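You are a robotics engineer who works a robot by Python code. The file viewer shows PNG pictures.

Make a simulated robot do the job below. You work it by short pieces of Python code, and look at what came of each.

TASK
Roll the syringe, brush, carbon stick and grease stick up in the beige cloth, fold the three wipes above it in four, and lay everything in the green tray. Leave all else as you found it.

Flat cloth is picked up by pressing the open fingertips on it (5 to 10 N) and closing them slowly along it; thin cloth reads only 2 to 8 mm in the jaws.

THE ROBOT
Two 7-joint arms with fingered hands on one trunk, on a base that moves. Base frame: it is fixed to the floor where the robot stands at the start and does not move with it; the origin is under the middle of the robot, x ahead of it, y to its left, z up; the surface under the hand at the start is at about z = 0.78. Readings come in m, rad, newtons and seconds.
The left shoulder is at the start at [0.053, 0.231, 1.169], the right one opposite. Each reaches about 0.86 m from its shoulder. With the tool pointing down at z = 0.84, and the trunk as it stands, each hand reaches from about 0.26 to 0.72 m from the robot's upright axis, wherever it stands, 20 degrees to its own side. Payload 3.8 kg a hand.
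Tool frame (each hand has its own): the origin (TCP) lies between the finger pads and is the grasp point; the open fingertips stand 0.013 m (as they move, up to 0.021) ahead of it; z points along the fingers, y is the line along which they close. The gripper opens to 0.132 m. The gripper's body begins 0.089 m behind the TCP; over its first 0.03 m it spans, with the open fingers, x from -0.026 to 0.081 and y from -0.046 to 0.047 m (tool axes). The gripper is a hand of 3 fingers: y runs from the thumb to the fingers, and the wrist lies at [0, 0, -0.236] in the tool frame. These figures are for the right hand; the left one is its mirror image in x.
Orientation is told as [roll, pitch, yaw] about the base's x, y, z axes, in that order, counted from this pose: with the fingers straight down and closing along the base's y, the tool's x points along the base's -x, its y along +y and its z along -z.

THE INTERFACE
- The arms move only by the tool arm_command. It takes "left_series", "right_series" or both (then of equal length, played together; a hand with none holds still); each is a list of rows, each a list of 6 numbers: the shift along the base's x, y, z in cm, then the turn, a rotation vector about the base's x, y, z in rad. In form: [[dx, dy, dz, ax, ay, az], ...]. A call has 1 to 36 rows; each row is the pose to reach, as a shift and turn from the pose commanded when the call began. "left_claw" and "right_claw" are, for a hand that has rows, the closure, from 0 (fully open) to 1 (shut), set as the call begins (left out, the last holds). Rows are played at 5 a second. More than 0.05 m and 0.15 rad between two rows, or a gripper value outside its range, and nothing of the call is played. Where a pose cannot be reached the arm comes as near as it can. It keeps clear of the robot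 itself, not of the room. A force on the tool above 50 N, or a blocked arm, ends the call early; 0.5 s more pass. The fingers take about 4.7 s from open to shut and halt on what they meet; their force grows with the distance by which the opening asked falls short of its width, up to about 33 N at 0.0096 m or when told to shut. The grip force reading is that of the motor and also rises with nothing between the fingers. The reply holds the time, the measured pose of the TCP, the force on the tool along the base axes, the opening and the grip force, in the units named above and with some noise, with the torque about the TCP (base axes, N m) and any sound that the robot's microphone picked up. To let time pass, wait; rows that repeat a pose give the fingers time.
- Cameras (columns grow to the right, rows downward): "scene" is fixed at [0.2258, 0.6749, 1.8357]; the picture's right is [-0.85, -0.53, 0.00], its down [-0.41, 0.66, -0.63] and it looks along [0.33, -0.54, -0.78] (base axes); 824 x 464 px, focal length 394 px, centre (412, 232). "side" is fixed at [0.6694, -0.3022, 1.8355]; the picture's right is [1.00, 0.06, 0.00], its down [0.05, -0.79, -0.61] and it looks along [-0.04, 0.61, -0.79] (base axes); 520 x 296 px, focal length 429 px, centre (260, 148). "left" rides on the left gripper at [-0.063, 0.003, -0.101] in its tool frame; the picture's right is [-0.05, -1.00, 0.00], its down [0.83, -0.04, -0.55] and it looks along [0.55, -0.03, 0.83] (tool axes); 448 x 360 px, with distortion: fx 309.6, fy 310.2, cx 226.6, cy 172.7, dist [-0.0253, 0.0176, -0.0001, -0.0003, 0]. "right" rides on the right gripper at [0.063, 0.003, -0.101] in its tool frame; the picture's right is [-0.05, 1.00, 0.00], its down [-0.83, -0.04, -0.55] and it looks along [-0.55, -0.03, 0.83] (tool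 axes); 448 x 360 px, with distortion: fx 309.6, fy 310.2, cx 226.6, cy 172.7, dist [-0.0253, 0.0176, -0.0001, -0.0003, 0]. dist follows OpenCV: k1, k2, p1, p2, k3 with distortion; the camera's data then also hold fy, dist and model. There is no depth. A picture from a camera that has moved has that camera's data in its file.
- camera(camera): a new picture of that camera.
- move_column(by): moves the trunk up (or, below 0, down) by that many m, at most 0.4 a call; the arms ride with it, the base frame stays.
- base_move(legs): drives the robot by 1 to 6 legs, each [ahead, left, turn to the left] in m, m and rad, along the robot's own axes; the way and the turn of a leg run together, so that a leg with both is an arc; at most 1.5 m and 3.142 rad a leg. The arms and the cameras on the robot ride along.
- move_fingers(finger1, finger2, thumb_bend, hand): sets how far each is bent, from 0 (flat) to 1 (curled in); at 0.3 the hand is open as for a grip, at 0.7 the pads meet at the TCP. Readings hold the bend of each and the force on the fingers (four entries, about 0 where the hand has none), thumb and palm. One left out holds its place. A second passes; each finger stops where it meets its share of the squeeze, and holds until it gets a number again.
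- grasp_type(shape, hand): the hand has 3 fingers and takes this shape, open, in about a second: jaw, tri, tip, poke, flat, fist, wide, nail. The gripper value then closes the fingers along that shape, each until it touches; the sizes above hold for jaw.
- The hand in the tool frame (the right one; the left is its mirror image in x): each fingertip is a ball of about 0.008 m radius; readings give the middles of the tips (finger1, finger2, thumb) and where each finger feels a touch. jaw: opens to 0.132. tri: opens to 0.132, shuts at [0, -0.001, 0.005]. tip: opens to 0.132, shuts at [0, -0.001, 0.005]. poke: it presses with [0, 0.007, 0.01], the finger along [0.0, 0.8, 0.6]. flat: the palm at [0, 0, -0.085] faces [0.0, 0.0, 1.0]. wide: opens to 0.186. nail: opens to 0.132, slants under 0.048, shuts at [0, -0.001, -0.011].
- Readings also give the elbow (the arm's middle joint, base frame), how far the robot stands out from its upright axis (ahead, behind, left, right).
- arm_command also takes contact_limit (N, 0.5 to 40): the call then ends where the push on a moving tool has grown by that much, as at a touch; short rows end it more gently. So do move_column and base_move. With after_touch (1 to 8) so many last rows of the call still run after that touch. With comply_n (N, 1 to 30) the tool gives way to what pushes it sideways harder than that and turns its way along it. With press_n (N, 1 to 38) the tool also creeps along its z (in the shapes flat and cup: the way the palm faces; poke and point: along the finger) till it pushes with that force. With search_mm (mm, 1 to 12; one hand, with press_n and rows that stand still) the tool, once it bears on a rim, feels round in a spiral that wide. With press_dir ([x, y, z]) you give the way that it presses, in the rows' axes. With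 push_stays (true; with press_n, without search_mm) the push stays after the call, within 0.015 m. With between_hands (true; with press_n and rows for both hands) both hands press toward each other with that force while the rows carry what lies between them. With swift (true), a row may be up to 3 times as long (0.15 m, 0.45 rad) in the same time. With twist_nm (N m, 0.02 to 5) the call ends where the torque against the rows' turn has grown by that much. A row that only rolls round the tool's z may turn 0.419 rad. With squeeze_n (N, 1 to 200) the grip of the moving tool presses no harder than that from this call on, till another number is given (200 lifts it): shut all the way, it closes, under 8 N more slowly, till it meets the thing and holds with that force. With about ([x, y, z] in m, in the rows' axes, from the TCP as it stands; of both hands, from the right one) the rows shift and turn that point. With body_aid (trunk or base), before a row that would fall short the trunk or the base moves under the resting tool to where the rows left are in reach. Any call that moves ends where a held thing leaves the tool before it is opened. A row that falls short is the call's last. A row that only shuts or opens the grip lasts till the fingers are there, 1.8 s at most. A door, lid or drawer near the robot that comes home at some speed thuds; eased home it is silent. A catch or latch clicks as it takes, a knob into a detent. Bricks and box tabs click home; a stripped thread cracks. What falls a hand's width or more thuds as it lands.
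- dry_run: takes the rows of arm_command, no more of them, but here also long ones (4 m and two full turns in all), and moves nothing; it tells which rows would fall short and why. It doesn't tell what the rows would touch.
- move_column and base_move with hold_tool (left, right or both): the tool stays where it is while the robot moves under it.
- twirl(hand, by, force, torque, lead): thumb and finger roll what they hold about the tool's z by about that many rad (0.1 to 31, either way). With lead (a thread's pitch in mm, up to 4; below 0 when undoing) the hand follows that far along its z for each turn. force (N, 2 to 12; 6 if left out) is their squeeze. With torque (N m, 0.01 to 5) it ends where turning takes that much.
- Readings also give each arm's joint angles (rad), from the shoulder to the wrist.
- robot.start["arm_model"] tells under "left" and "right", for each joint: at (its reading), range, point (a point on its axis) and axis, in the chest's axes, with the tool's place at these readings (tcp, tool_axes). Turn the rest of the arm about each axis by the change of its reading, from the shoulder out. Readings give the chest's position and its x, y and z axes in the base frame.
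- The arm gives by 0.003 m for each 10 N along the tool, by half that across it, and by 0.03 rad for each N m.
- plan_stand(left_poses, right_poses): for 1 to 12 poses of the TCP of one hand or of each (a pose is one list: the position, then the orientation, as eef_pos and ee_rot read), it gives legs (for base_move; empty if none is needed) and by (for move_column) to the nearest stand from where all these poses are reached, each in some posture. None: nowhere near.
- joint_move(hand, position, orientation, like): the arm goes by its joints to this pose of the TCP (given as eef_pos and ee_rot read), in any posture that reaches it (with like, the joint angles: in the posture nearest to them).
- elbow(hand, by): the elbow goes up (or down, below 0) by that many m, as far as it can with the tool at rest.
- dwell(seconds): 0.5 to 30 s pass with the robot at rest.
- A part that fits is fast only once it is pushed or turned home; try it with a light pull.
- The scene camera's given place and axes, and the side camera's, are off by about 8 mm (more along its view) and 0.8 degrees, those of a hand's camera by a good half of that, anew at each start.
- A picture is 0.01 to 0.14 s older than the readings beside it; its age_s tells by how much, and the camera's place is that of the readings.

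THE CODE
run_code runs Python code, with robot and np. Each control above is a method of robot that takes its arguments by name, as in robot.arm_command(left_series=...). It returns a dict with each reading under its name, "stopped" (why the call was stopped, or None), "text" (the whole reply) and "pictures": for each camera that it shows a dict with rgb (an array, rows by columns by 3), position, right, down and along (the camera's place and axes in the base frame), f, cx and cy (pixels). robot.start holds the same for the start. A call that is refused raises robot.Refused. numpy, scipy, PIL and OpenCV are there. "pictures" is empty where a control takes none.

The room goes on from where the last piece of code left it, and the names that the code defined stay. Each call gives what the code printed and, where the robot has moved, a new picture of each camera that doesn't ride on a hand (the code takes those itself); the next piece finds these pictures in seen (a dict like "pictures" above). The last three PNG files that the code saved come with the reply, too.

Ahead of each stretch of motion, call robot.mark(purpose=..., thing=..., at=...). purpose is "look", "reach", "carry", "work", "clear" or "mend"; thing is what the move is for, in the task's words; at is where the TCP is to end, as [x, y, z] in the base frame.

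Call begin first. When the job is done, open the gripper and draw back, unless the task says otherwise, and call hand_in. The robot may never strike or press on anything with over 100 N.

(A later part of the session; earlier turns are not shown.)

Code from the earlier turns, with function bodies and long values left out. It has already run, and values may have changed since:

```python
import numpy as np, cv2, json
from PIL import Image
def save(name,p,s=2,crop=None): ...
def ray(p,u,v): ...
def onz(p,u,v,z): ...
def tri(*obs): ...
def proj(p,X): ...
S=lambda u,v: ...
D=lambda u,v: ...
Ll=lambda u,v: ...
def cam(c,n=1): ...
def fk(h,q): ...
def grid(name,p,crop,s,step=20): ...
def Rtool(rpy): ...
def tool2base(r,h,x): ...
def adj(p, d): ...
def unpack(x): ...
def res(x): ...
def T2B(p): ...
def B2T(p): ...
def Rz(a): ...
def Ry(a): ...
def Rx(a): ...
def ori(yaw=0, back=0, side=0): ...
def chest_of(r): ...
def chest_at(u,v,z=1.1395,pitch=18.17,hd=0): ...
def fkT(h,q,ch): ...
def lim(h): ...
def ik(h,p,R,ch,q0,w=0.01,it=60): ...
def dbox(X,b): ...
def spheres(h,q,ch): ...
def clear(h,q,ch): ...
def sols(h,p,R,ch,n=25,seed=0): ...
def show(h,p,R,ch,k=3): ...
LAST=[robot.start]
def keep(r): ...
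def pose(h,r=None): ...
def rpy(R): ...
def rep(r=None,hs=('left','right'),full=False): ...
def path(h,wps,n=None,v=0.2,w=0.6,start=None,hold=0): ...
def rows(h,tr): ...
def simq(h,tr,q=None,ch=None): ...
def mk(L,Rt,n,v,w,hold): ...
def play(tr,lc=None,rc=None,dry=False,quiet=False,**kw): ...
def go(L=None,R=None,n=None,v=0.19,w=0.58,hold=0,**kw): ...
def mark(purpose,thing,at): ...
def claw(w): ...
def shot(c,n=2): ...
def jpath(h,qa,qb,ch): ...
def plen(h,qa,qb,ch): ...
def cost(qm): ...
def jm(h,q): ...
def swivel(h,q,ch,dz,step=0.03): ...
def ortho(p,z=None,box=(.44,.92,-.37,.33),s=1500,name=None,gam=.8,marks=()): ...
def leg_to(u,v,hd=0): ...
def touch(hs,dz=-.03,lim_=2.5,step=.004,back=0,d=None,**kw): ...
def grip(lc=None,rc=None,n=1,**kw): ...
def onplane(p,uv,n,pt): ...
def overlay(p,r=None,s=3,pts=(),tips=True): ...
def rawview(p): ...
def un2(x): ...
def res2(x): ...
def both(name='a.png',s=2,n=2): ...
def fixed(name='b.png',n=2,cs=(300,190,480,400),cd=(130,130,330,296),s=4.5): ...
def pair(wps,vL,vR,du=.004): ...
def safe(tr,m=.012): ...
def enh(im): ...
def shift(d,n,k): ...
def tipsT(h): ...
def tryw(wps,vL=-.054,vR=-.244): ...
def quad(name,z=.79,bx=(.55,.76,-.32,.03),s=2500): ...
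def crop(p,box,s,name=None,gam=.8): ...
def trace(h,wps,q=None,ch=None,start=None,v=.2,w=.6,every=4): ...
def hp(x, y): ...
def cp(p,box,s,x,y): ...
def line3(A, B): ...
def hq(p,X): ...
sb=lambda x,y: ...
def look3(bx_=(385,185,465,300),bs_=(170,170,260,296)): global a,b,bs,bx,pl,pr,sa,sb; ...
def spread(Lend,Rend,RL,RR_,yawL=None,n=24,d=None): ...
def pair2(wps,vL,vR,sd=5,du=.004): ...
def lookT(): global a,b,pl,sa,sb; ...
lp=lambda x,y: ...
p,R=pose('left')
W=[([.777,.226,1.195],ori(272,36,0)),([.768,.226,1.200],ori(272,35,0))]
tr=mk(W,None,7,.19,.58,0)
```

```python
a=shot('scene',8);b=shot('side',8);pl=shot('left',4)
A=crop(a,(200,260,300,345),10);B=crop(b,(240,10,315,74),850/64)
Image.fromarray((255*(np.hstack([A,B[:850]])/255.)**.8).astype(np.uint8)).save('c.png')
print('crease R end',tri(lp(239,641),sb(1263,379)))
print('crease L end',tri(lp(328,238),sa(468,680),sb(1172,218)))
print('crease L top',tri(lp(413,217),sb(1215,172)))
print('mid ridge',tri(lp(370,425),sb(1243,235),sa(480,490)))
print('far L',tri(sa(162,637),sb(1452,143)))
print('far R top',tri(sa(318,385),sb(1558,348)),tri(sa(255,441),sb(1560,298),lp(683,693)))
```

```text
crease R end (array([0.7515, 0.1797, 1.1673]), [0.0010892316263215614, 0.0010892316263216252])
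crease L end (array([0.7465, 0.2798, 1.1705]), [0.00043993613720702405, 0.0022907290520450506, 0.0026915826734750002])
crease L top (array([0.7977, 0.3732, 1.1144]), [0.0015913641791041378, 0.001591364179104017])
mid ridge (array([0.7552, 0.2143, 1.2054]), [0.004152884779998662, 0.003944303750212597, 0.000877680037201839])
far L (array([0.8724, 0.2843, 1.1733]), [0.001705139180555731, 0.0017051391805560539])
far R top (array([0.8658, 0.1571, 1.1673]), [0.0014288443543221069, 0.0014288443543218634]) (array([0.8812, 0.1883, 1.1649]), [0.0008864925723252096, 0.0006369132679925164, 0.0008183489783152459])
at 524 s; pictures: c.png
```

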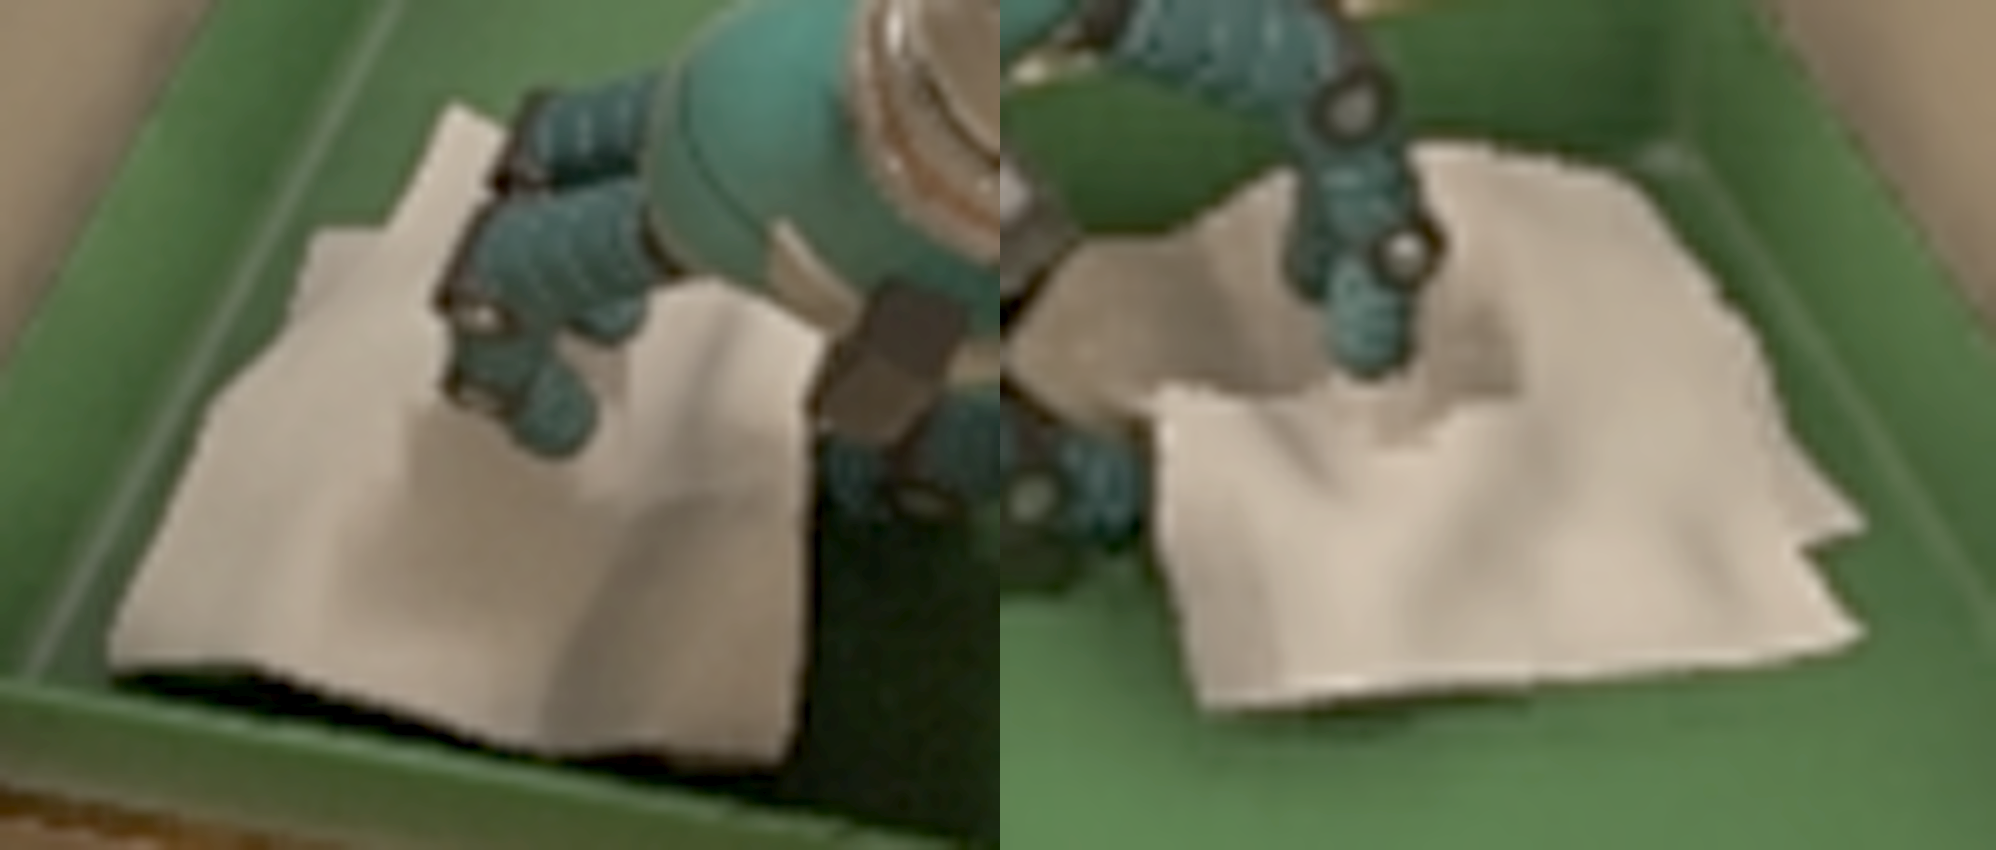

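```python
Ps=np.array([.776,.218,1.20])
W=[([.762,.225,1.225],ori(270,30,0)),([.765,.221,1.25],ori(235,17,0)),([.774,.218,1.24],ori(192,6,0)),(Ps,ori(180,4,0))]
tr=mk(W,None,17,.19,.58,0)
if safe(tr,.004):
    mark('work','white wipe',[.776,.218,1.18]);play(tr,lc=claw(.008))
    touch(['left'],-.028,2.)
    lookT()
```

```text
sim left 17 (array([ 2.25,  0.91, -1.38,  0.58,  1.7 , -1.95, -1.39]), array([0.49, 0.24, 1.3 ]), (0.045, 'tray'), np.float64(0.0002))
t 527.4 stopped None 
  left [0.7765 0.2174 1.1998] z [ 0.07 -0.   -1.  ] y [ 0. -1.  0.] F [ 0.3 -0.3  0.5] w 0.0084 gf 0.0 ff [0.1, 0.1, 0.0, 0.0, 0.0, 0.0] 
     q [ 2.25  0.9  -1.33  0.56  1.66 -1.97 -1.4 ] elb [0.49 0.24 1.3 ] (0.044, 'tray')
  >> left joints allow a turn about the tool's z of: [1.571, -4.363]
t 529.1 stopped stopped in row 6 (left hand): the force on the tool changed by as much as was asked; the commanded pose now lies on the row's line, as far along as the tool got 
  left [0.7757 0.2179 1.1859] z [ 0.07 -0.   -1.  ] y [ 0. -1.  0.] F [-0.4 -0.1  1.7] w 0.0093 gf 0.0 ff [0.0, 0.0, 0.0, 0.0, 0.0, 0.0] 
     q [ 2.21  0.95 -1.31  0.66  1.66 -1.95 -1.34] elb [0.49 0.25 1.29] (0.031, 'tray')
  >> left joints allow a turn about the tool's z of: [1.571, -4.363] | stopped in row 6 (left hand): the force on the tool changed by as much as was asked; the commanded pose now lies on the row's line, as far along as the tool got
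at 529 s; pictures: scene, side, a.png, h.png
```

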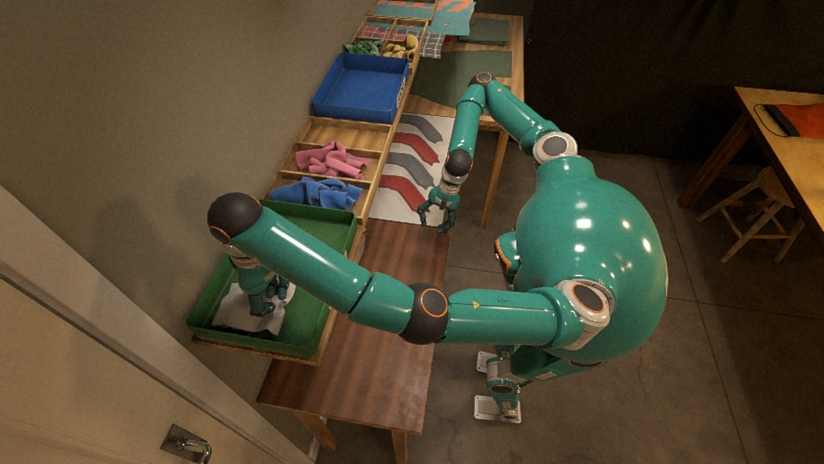

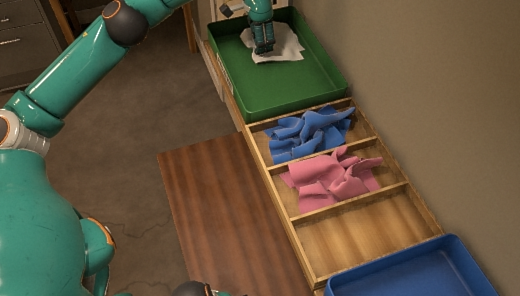

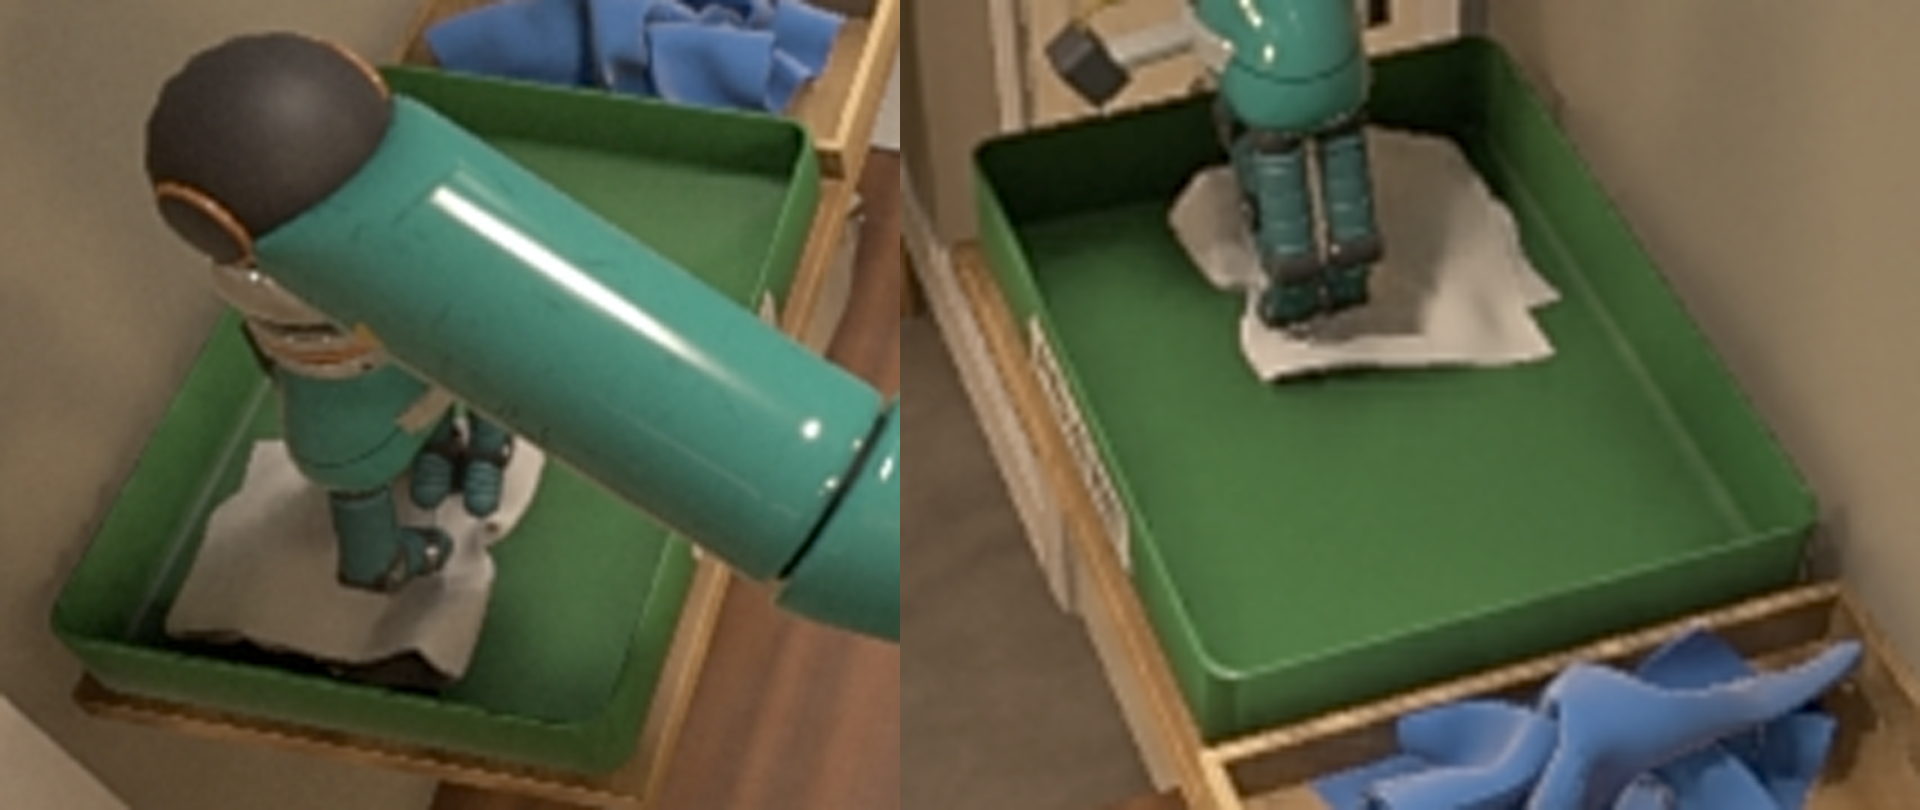

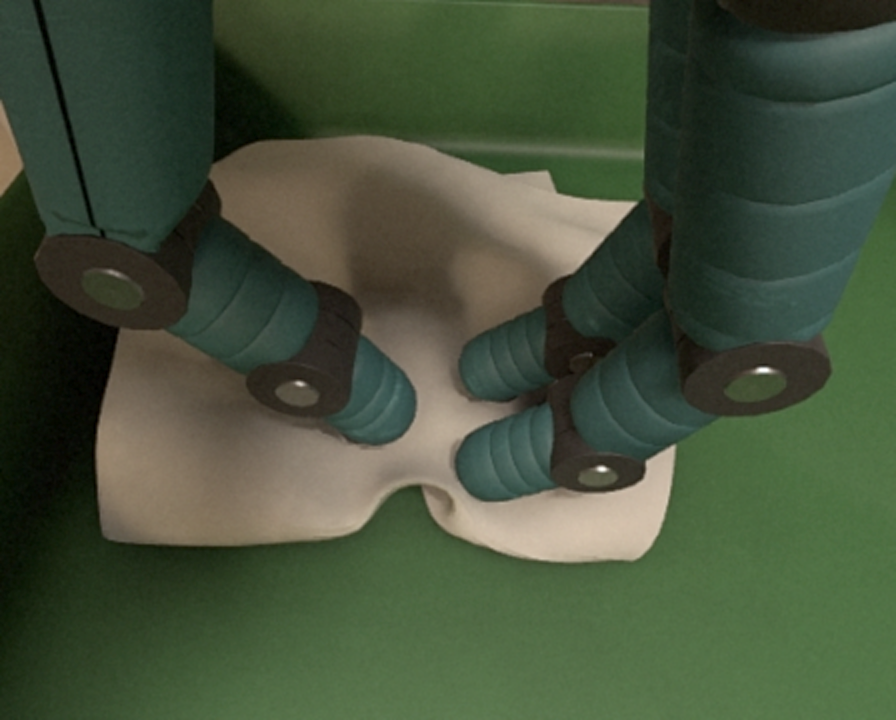

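```python
r=keep(robot.arm_command(left_series=[[0]*6]*2,press_n=3));rep(r,['left'])
r=keep(robot.arm_command(left_series=[[0]*6]*7,press_n=3,left_claw=claw(.052)));rep(r,['left'])
lookT()
```

```text
t 529.6 stopped None 
  left [0.7763 0.2177 1.1856] z [ 0.07 -0.   -1.  ] y [ 0. -1.  0.] F [-1.2  0.1  2.6] w 0.0075 gf 0.1 ff [0.0, 0.1, 0.0, 0.1, 0.0, 0.0] 
     q [ 2.21  0.94 -1.31  0.66  1.66 -1.95 -1.34] elb [0.49 0.25 1.29] (0.03, 'tray')
  >> left joints allow a turn about the tool's z of: [1.571, -4.363]
t 532.6 stopped None 
  left [0.7764 0.2173 1.1831] z [ 0.07 -0.   -1.  ] y [ 0. -1.  0.] F [-0.8 -0.2  2.9] w 0.0246 gf 1.4 ff [0.0, 0.0, 0.0, 0.0, 0.0, 0.0] 
     q [ 2.2   0.95 -1.3   0.67  1.66 -1.94 -1.34] elb [0.49 0.25 1.29] (0.028, 'tray')
  >> left joints allow a turn about the tool's z of: [1.571, -4.363]
at 533 s; pictures: scene, side, a.png, h.png
```

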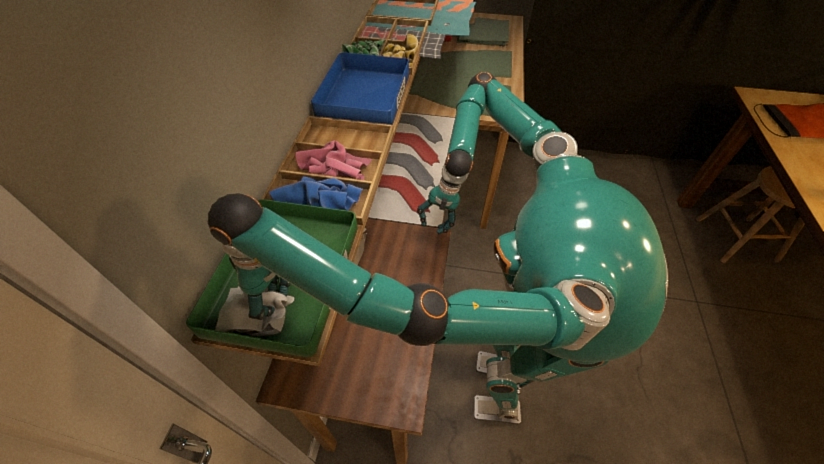

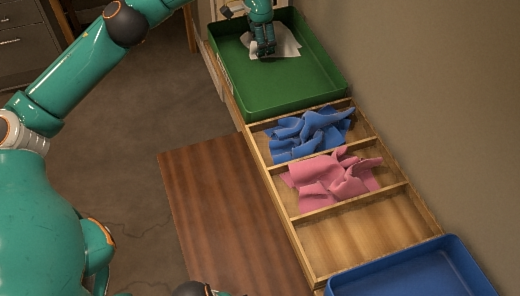

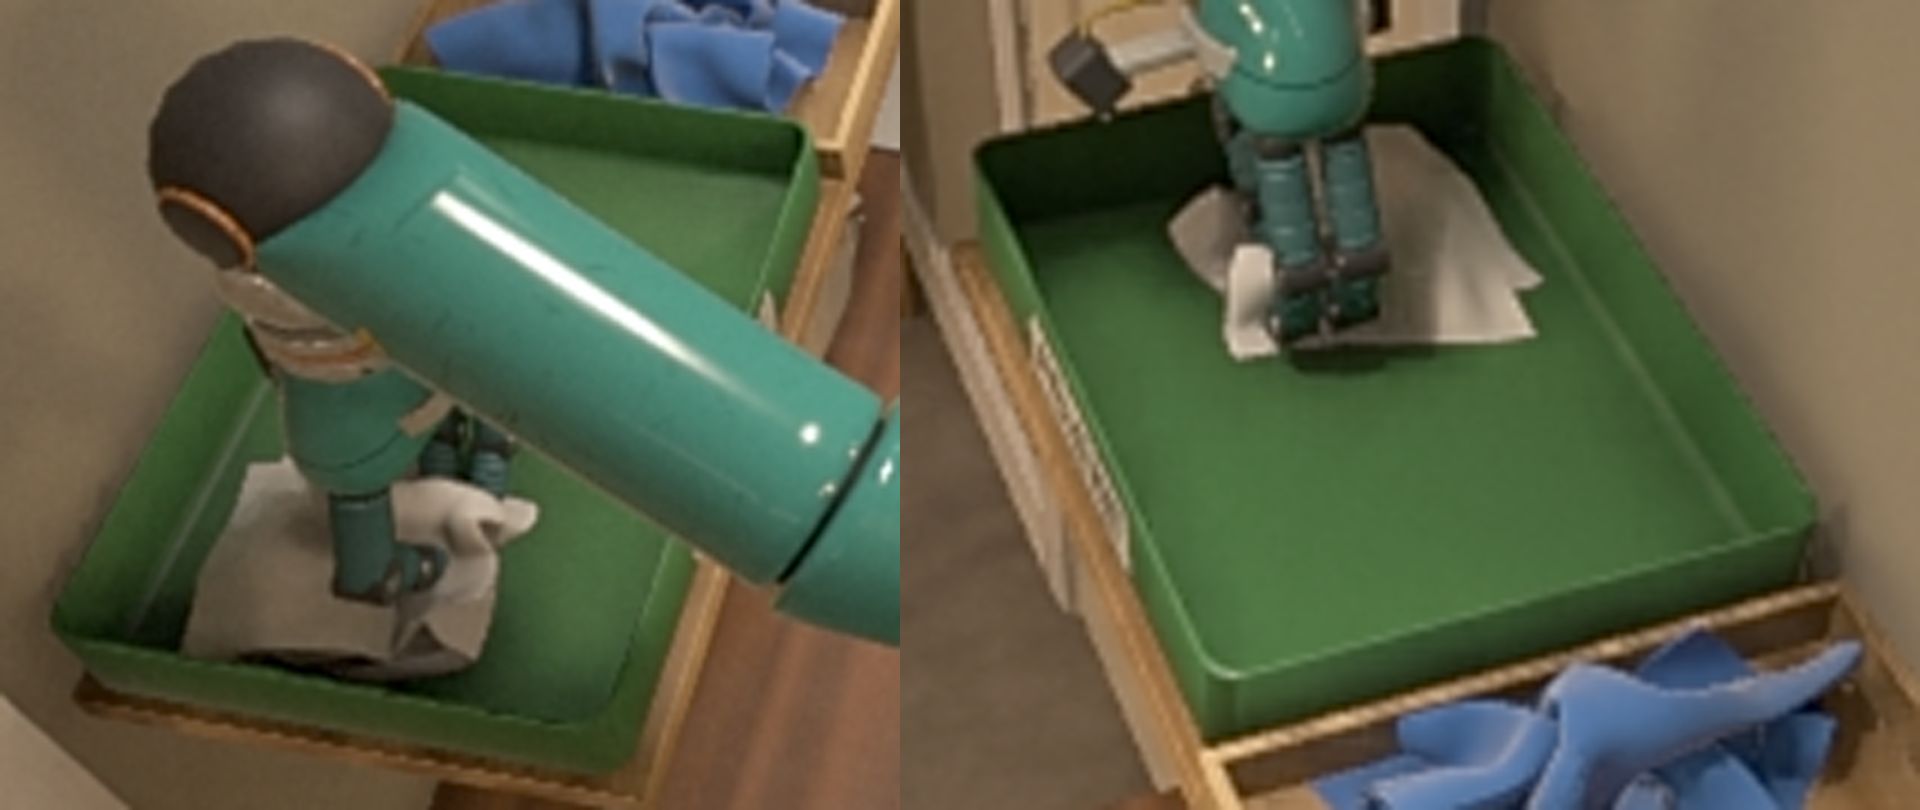

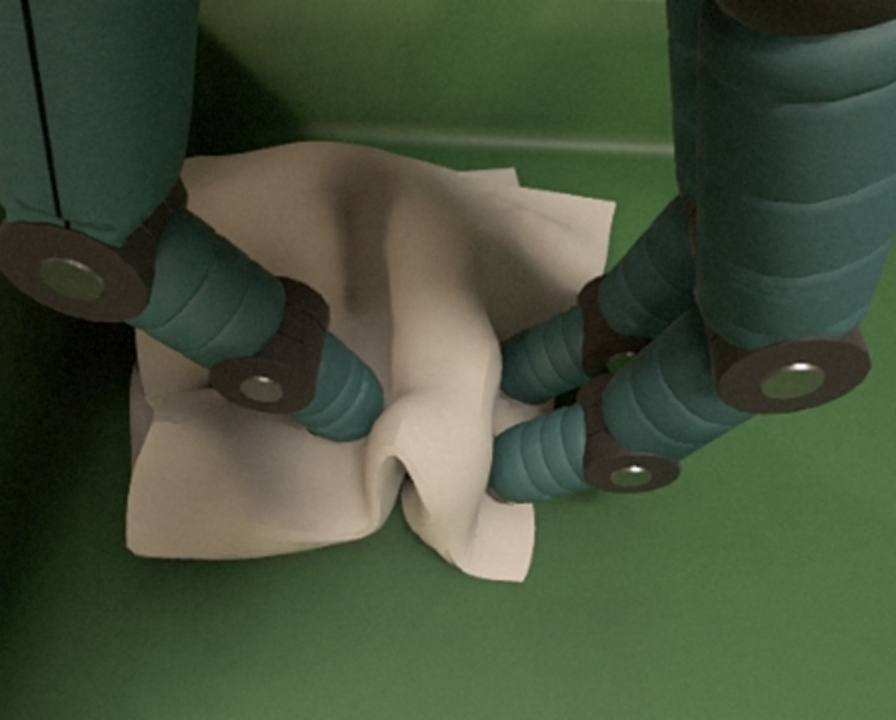

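```python
print(r['text']);print(claw(.052));lookT()
```

```text
t: 532.6
left_eef_pos: [0.6297, 0.5034, 1.1831]
left_ee_rot: [0.004, 0.068, -2.735]
left_force: [-0.7, -0.5, 2.9]
left_mean force: [-0.15, -0.58, 3.82]
left_wrist_torque: [0.06, -0.04, 0.01]
left_grip_width: 0.0246
left_grasp_force: 1.4
left_shape: jaw
left_bend: [0.64, 0.63, 0.62]
left_finger forces: [0.0, 0.0, 0.0, 0.0, 0.0, 0.0]
left_fingertips: [[-0.0123, 0.0173, 0.0055], [0.0117, 0.0192, 0.0047], [0.0003, -0.0202, 0.0025]]
left_joint angles: [2.199, 0.949, -1.304, 0.67, 1.663, -1.944, -1.335]
left_elbow: [0.3547, 0.4249, 1.2893]
right_eef_pos: [0.5848, -0.0229, 0.8998]
right_ee_rot: [-0.244, -0.173, 1.972]
right_force: [0.8, 0.3, -0.9]
right_mean force: [0.77, 0.23, -1.01]
right_wrist_torque: [0.0, 0.11, 0.03]
right_grip_width: 0.0354
right_grasp_force: 0.0
right_shape: tip
right_bend: [0.6, 0.6, 0.59]
right_finger forces: [0.0, 0.0, 0.1, 0.0, 0.1, 0.1]
right_fingertips: [[0.0115, 0.026, 0.0054], [-0.0122, 0.0255, 0.0049], [-0.0003, -0.0256, 0.0037]]
right_joint angles: [1.609, 1.344, -1.309, 2.498, 1.276, -1.237, -1.529]
right_elbow: [0.623, -0.3661, 1.175]
left joints allow a turn about the tool's z of: [1.571, -4.363]
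trunk travel left (down, up): [-0.435, 0.047]
robot x, y, heading: [0.1844, -0.0231, 0.407]
stands out: [0.65, 0.28, 0.4, 0.55]
chest position: [0.2017, -0.02, 1.139]
chest axes: [[0.873, 0.3745, -0.3124], [-0.3942, 0.919, 0.0002], [0.2872, 0.123, 0.9499]]
0.6060606060606061
at 533 s; pictures: a.png, h.png
```

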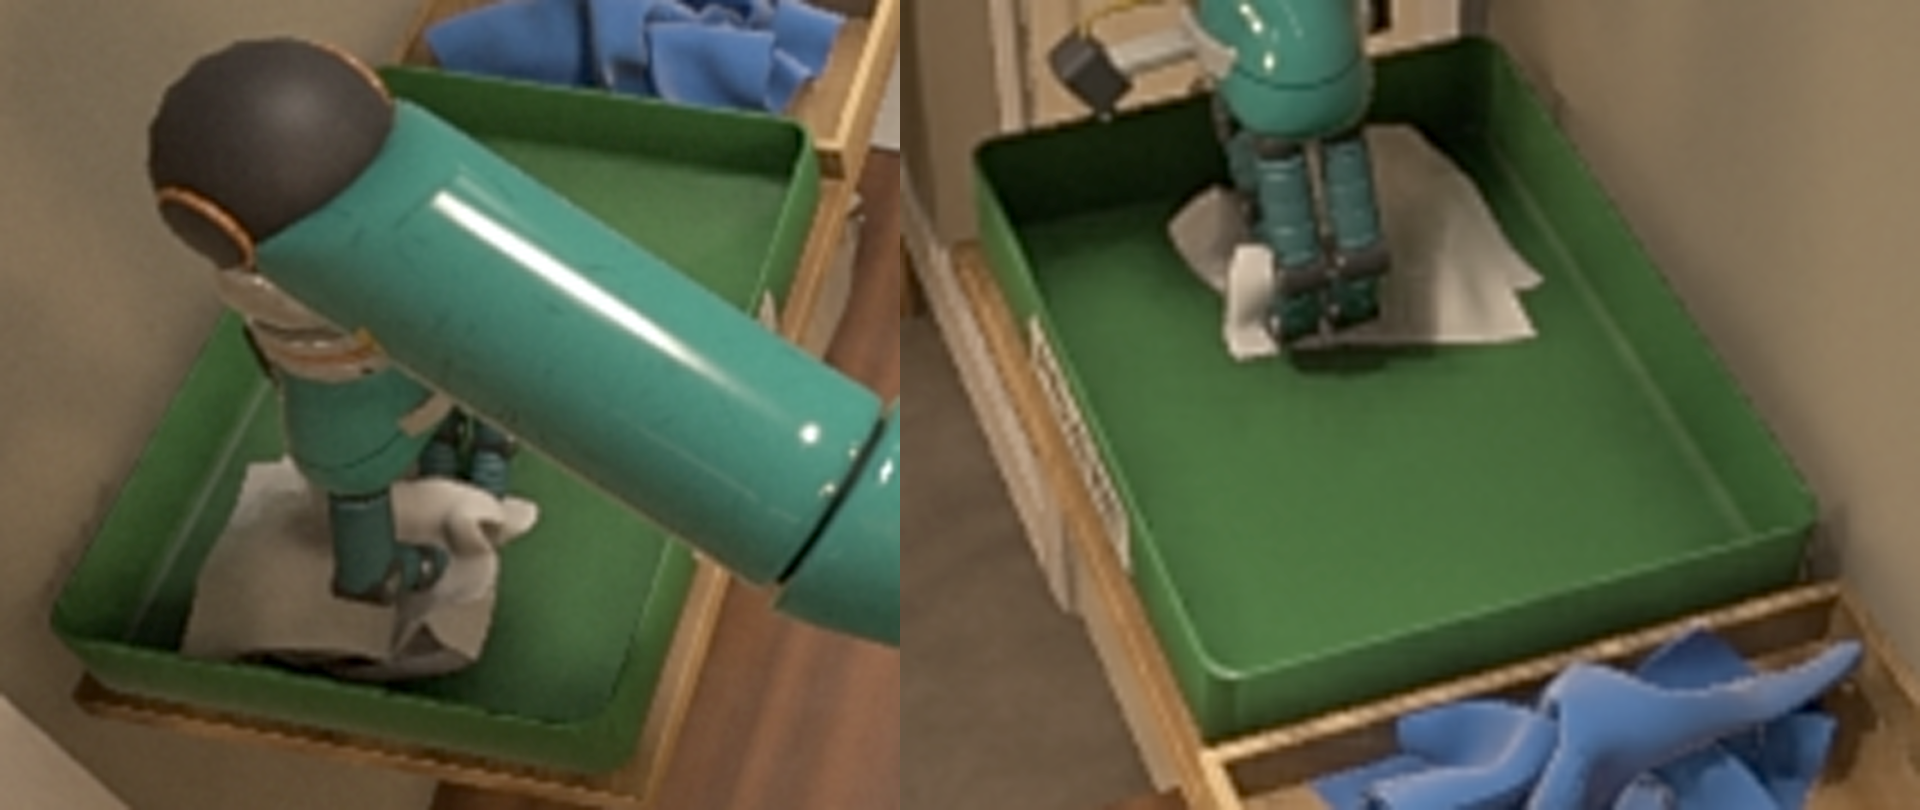

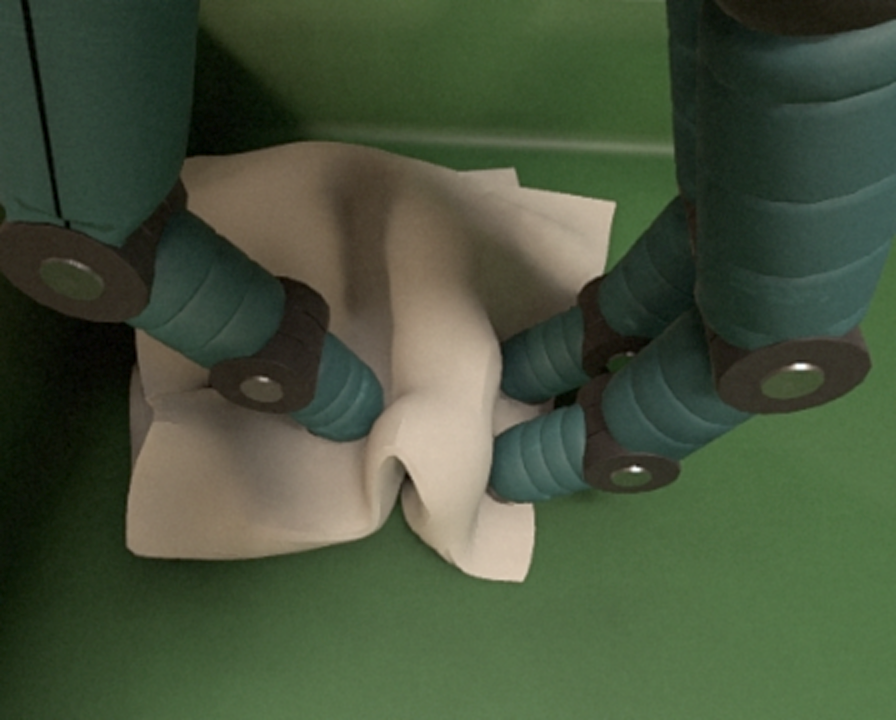

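```python
p0,R0_=pose('left');off=np.array([0,.018,.005]);Pf=p0+R0_@off
t=[]
ang=[3,7,12,16,19,20,20,20,20,20,20];dv=[0,0,.001,.004,.009,.016,.024,.032,.038,.042,.044]
for a_,d_ in zip(ang,dv):
    R_=Rx(a_)@R0_;t.append((Pf+[0,-d_,0]-R_@off,R_))
print(np.round(t[-1][1][:,2],2),np.round(t[-1][0],4))
if safe({'left':t},.004):
    mark('mend','white wipe',t[-1][0]);play({'left':t},press_n=2.5,press_dir=[0,0,-1])
    lookT()
```

```text
[ 0.07  0.34 -0.94] [0.7764 0.1705 1.189 ]
  sim left 11 (array([ 2.29,  0.79, -1.48,  0.77,  1.54, -1.99, -1.21]), array([0.5, 0.2, 1.3]), (0.027, 'tray'), np.float64(0.0001))
t 535.2 stopped None 
  left [0.7766 0.1713 1.1869] z [ 0.07  0.34 -0.94] y [ 0.01 -0.94 -0.34] F [-0.2  0.4  3. ] w 0.0238 gf 0.6 ff [0.1, 0.0, 0.0, 0.1, 0.1, 0.1] 
     q [ 2.26  0.79 -1.41  0.77  1.47 -2.01 -1.21] elb [0.51 0.2  1.3 ] (0.025, 'tray')
  >> left joints allow a turn about the tool's z of: [1.745, -4.189]
at 535 s; pictures: scene, side, a.png, h.png
```

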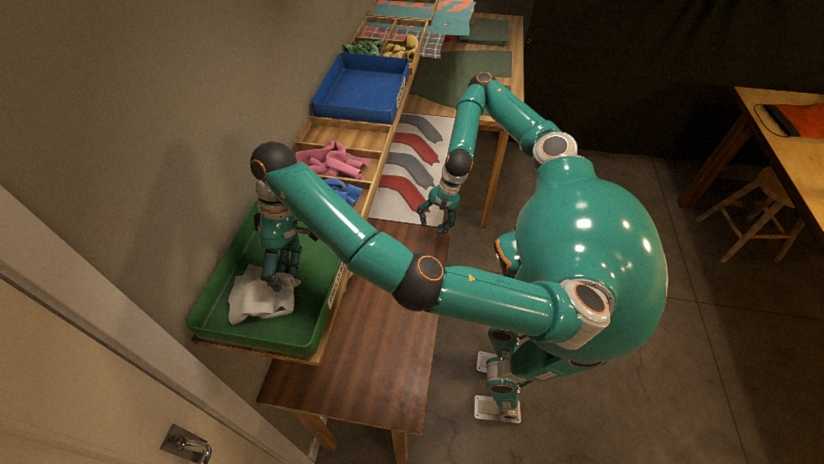

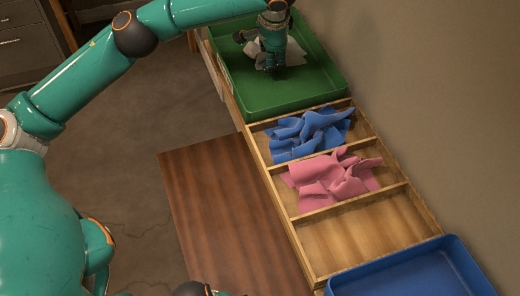

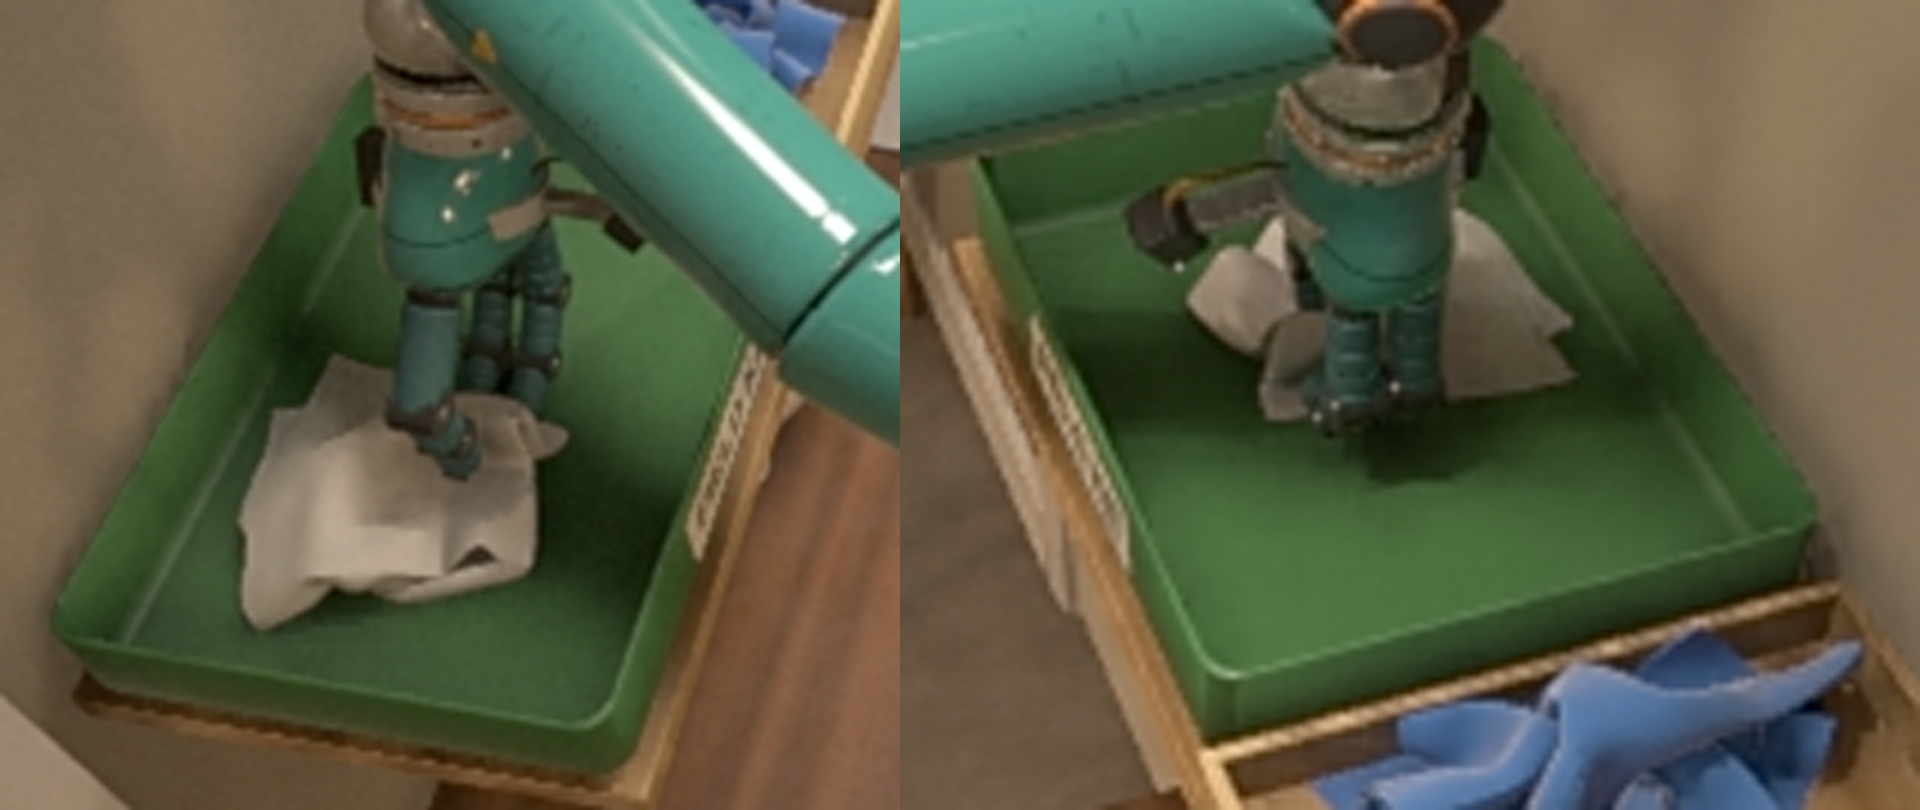

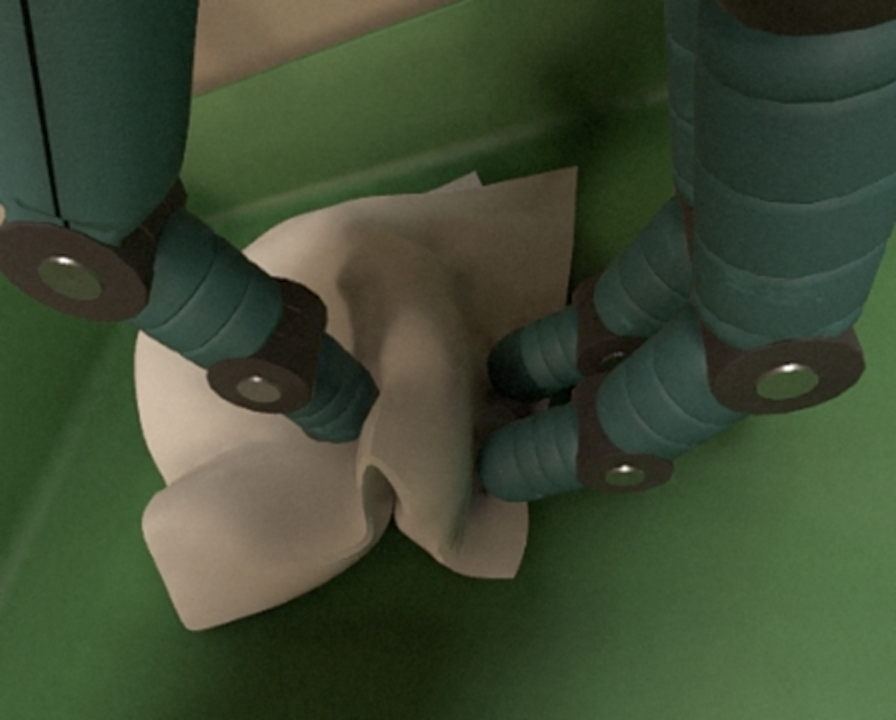

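```python
p0,R0_=pose('left')
W=[(p0+[0,0,.006],R0_),(p0+[0,0,.016],R0_),([.765,.178,1.265],ori(180,10,-6))]
tr=mk(W,None,10,.19,.58,0)
if safe(tr,.004):
    mark('mend','white wipe',W[-1][0]);play(tr,lc=claw(.058))
    lookT()
```

```text
sim left 10 (array([ 2.4 ,  0.87, -1.42,  0.66,  1.66, -1.97, -1.3 ]), array([0.48, 0.22, 1.34]), (0.04, 'tray'), np.float64(0.0002))
t 537.7 stopped None 
  left [0.7647 0.178  1.2647] z [ 0.17  0.1  -0.98] y [ 0.   -0.99 -0.1 ] F [-0.4  0.1  0.2] w 0.0577 gf 0.1 ff [0.1, 0.0, 0.0, 0.1, 0.0, 0.0] 
     q [ 2.37  0.87 -1.34  0.66  1.59 -2.   -1.28] elb [0.48 0.22 1.33] (0.107, 'tray')
  >> left joints allow a turn about the tool's z of: [1.571, -4.189]
at 538 s; pictures: scene, side, a.png, h.png
```

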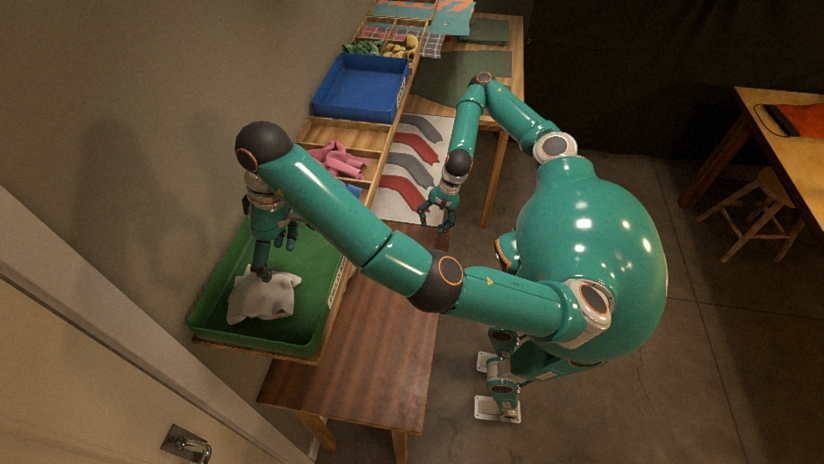

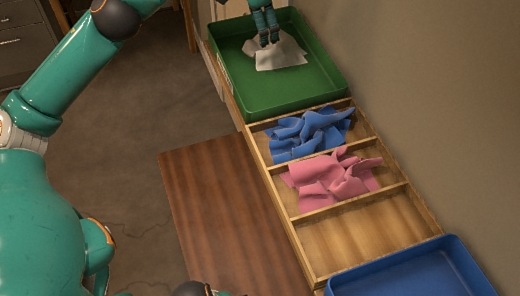

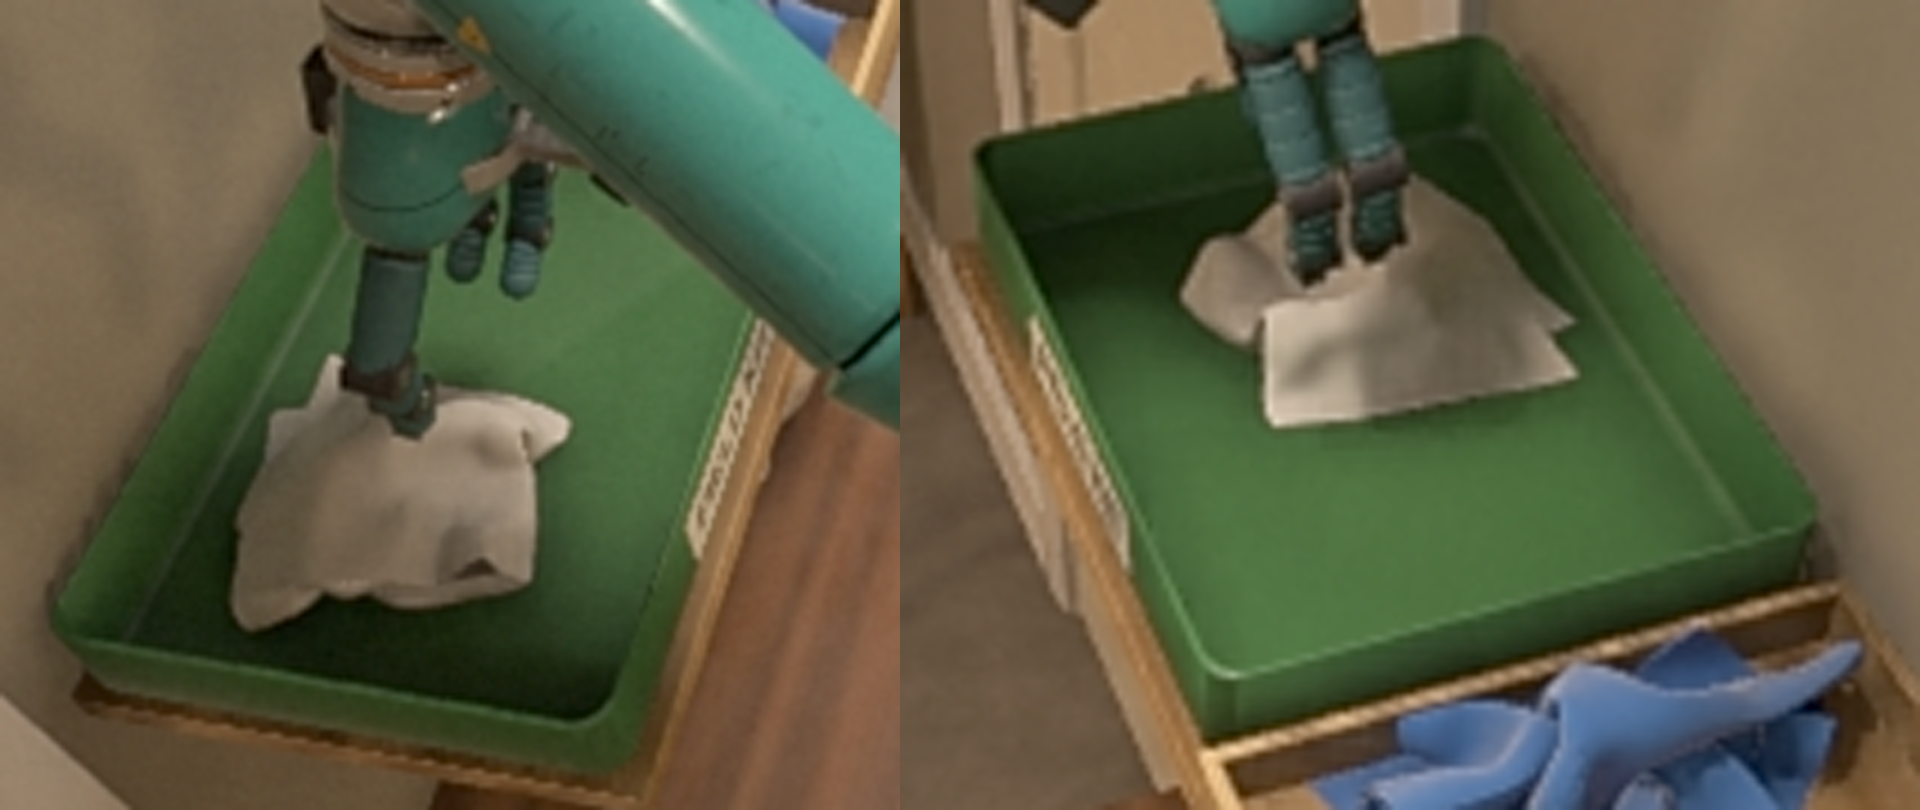

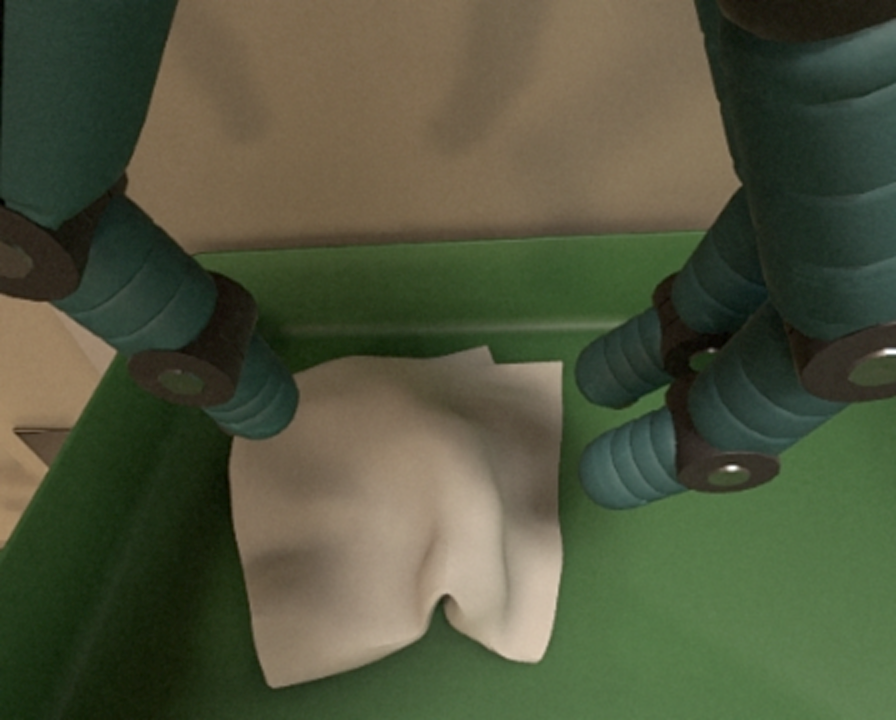

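```python
a=shot('scene',12);b=shot('side',12);pl=shot('left',6)
def enh(im,g=.7): 
    im=im.astype(float);im=(im-im.min())/(im.max()-im.min());return (255*im**g).astype(np.uint8)
A=enh(crop(a,(215,255,315,335),11));B=enh(crop(b,(235,22,315,80),880/58))
Image.fromarray(np.hstack([A,B[:880]])).save('c.png')
Image.fromarray(enh(crop(pl,(150,5,350,200),5))[::-1,::-1]).save('d.png')
print('crease R',tri(lp(540,661),sb(1275,428),sa(570,428)))
print('crease L',tri(lp(272,687),sb(1182,297),sa(525,590)))
print('notch',tri(lp(443,597),sb(1263,312),sa(525,435)))
print('top far R',tri(lp(562,362),sb(1579,375),sa(332,355)))
print('low far R',tri(lp(488,347),sb(1575,322),sa(273,408)))
print('L edge mid',tri(lp(231,465),sa(330,592)))
```

```text
crease R (array([0.7486, 0.1566, 1.1626]), [0.0004610188874468257, 0.0006992952797141841, 0.0010525496775806273])
crease L (array([0.738 , 0.2365, 1.1664]), [0.000986360696500682, 0.0010848257587178888, 0.0007155953421547904])
notch (array([0.7524, 0.1825, 1.1972]), [0.00044940652049937875, 0.0015183886092959991, 0.001960790698446212])
top far R (array([0.8676, 0.141 , 1.1673]), [0.0016341842235732054, 0.0012371237766215233, 0.0023851260088248874])
low far R (array([0.8804, 0.1721, 1.1659]), [0.0013294337609831796, 0.0007939865233267835, 0.0011310839037035345])
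L edge mid (array([0.8039, 0.2609, 1.1874]), [0.0010120360622499112, 0.0010120360622501016])
at 538 s; pictures: d.png
```

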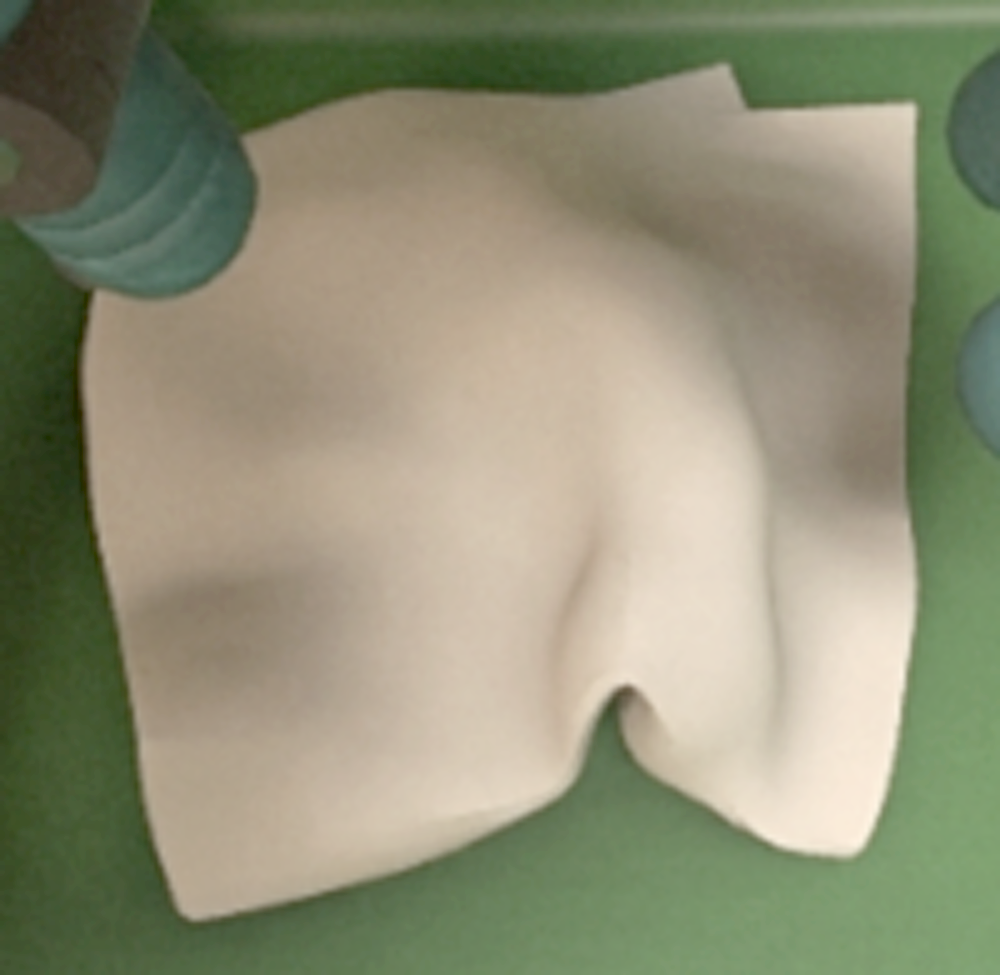

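```python
Image.fromarray(np.hstack([A[:870],B[:870]])).resize((1800,int(870*1800/(A.shape[1]+B.shape[1])))).save('c2.png')
print(LAST[0]['text'][-400:])
```

```text
344, -1.309, 2.496, 1.276, -1.237, -1.529]
right_elbow: [0.623, -0.3661, 1.175]
left joints allow a turn about the tool's z of: [1.571, -4.189]
trunk travel left (down, up): [-0.435, 0.047]
robot x, y, heading: [0.1844, -0.0231, 0.407]
stands out: [0.63, 0.28, 0.37, 0.55]
chest position: [0.2018, -0.0197, 1.1391]
chest axes: [[0.8731, 0.3744, -0.3123], [-0.3942, 0.919, 0.0], [0.287, 0.1231, 0.95]]
at 538 s; pictures: c2.png
```

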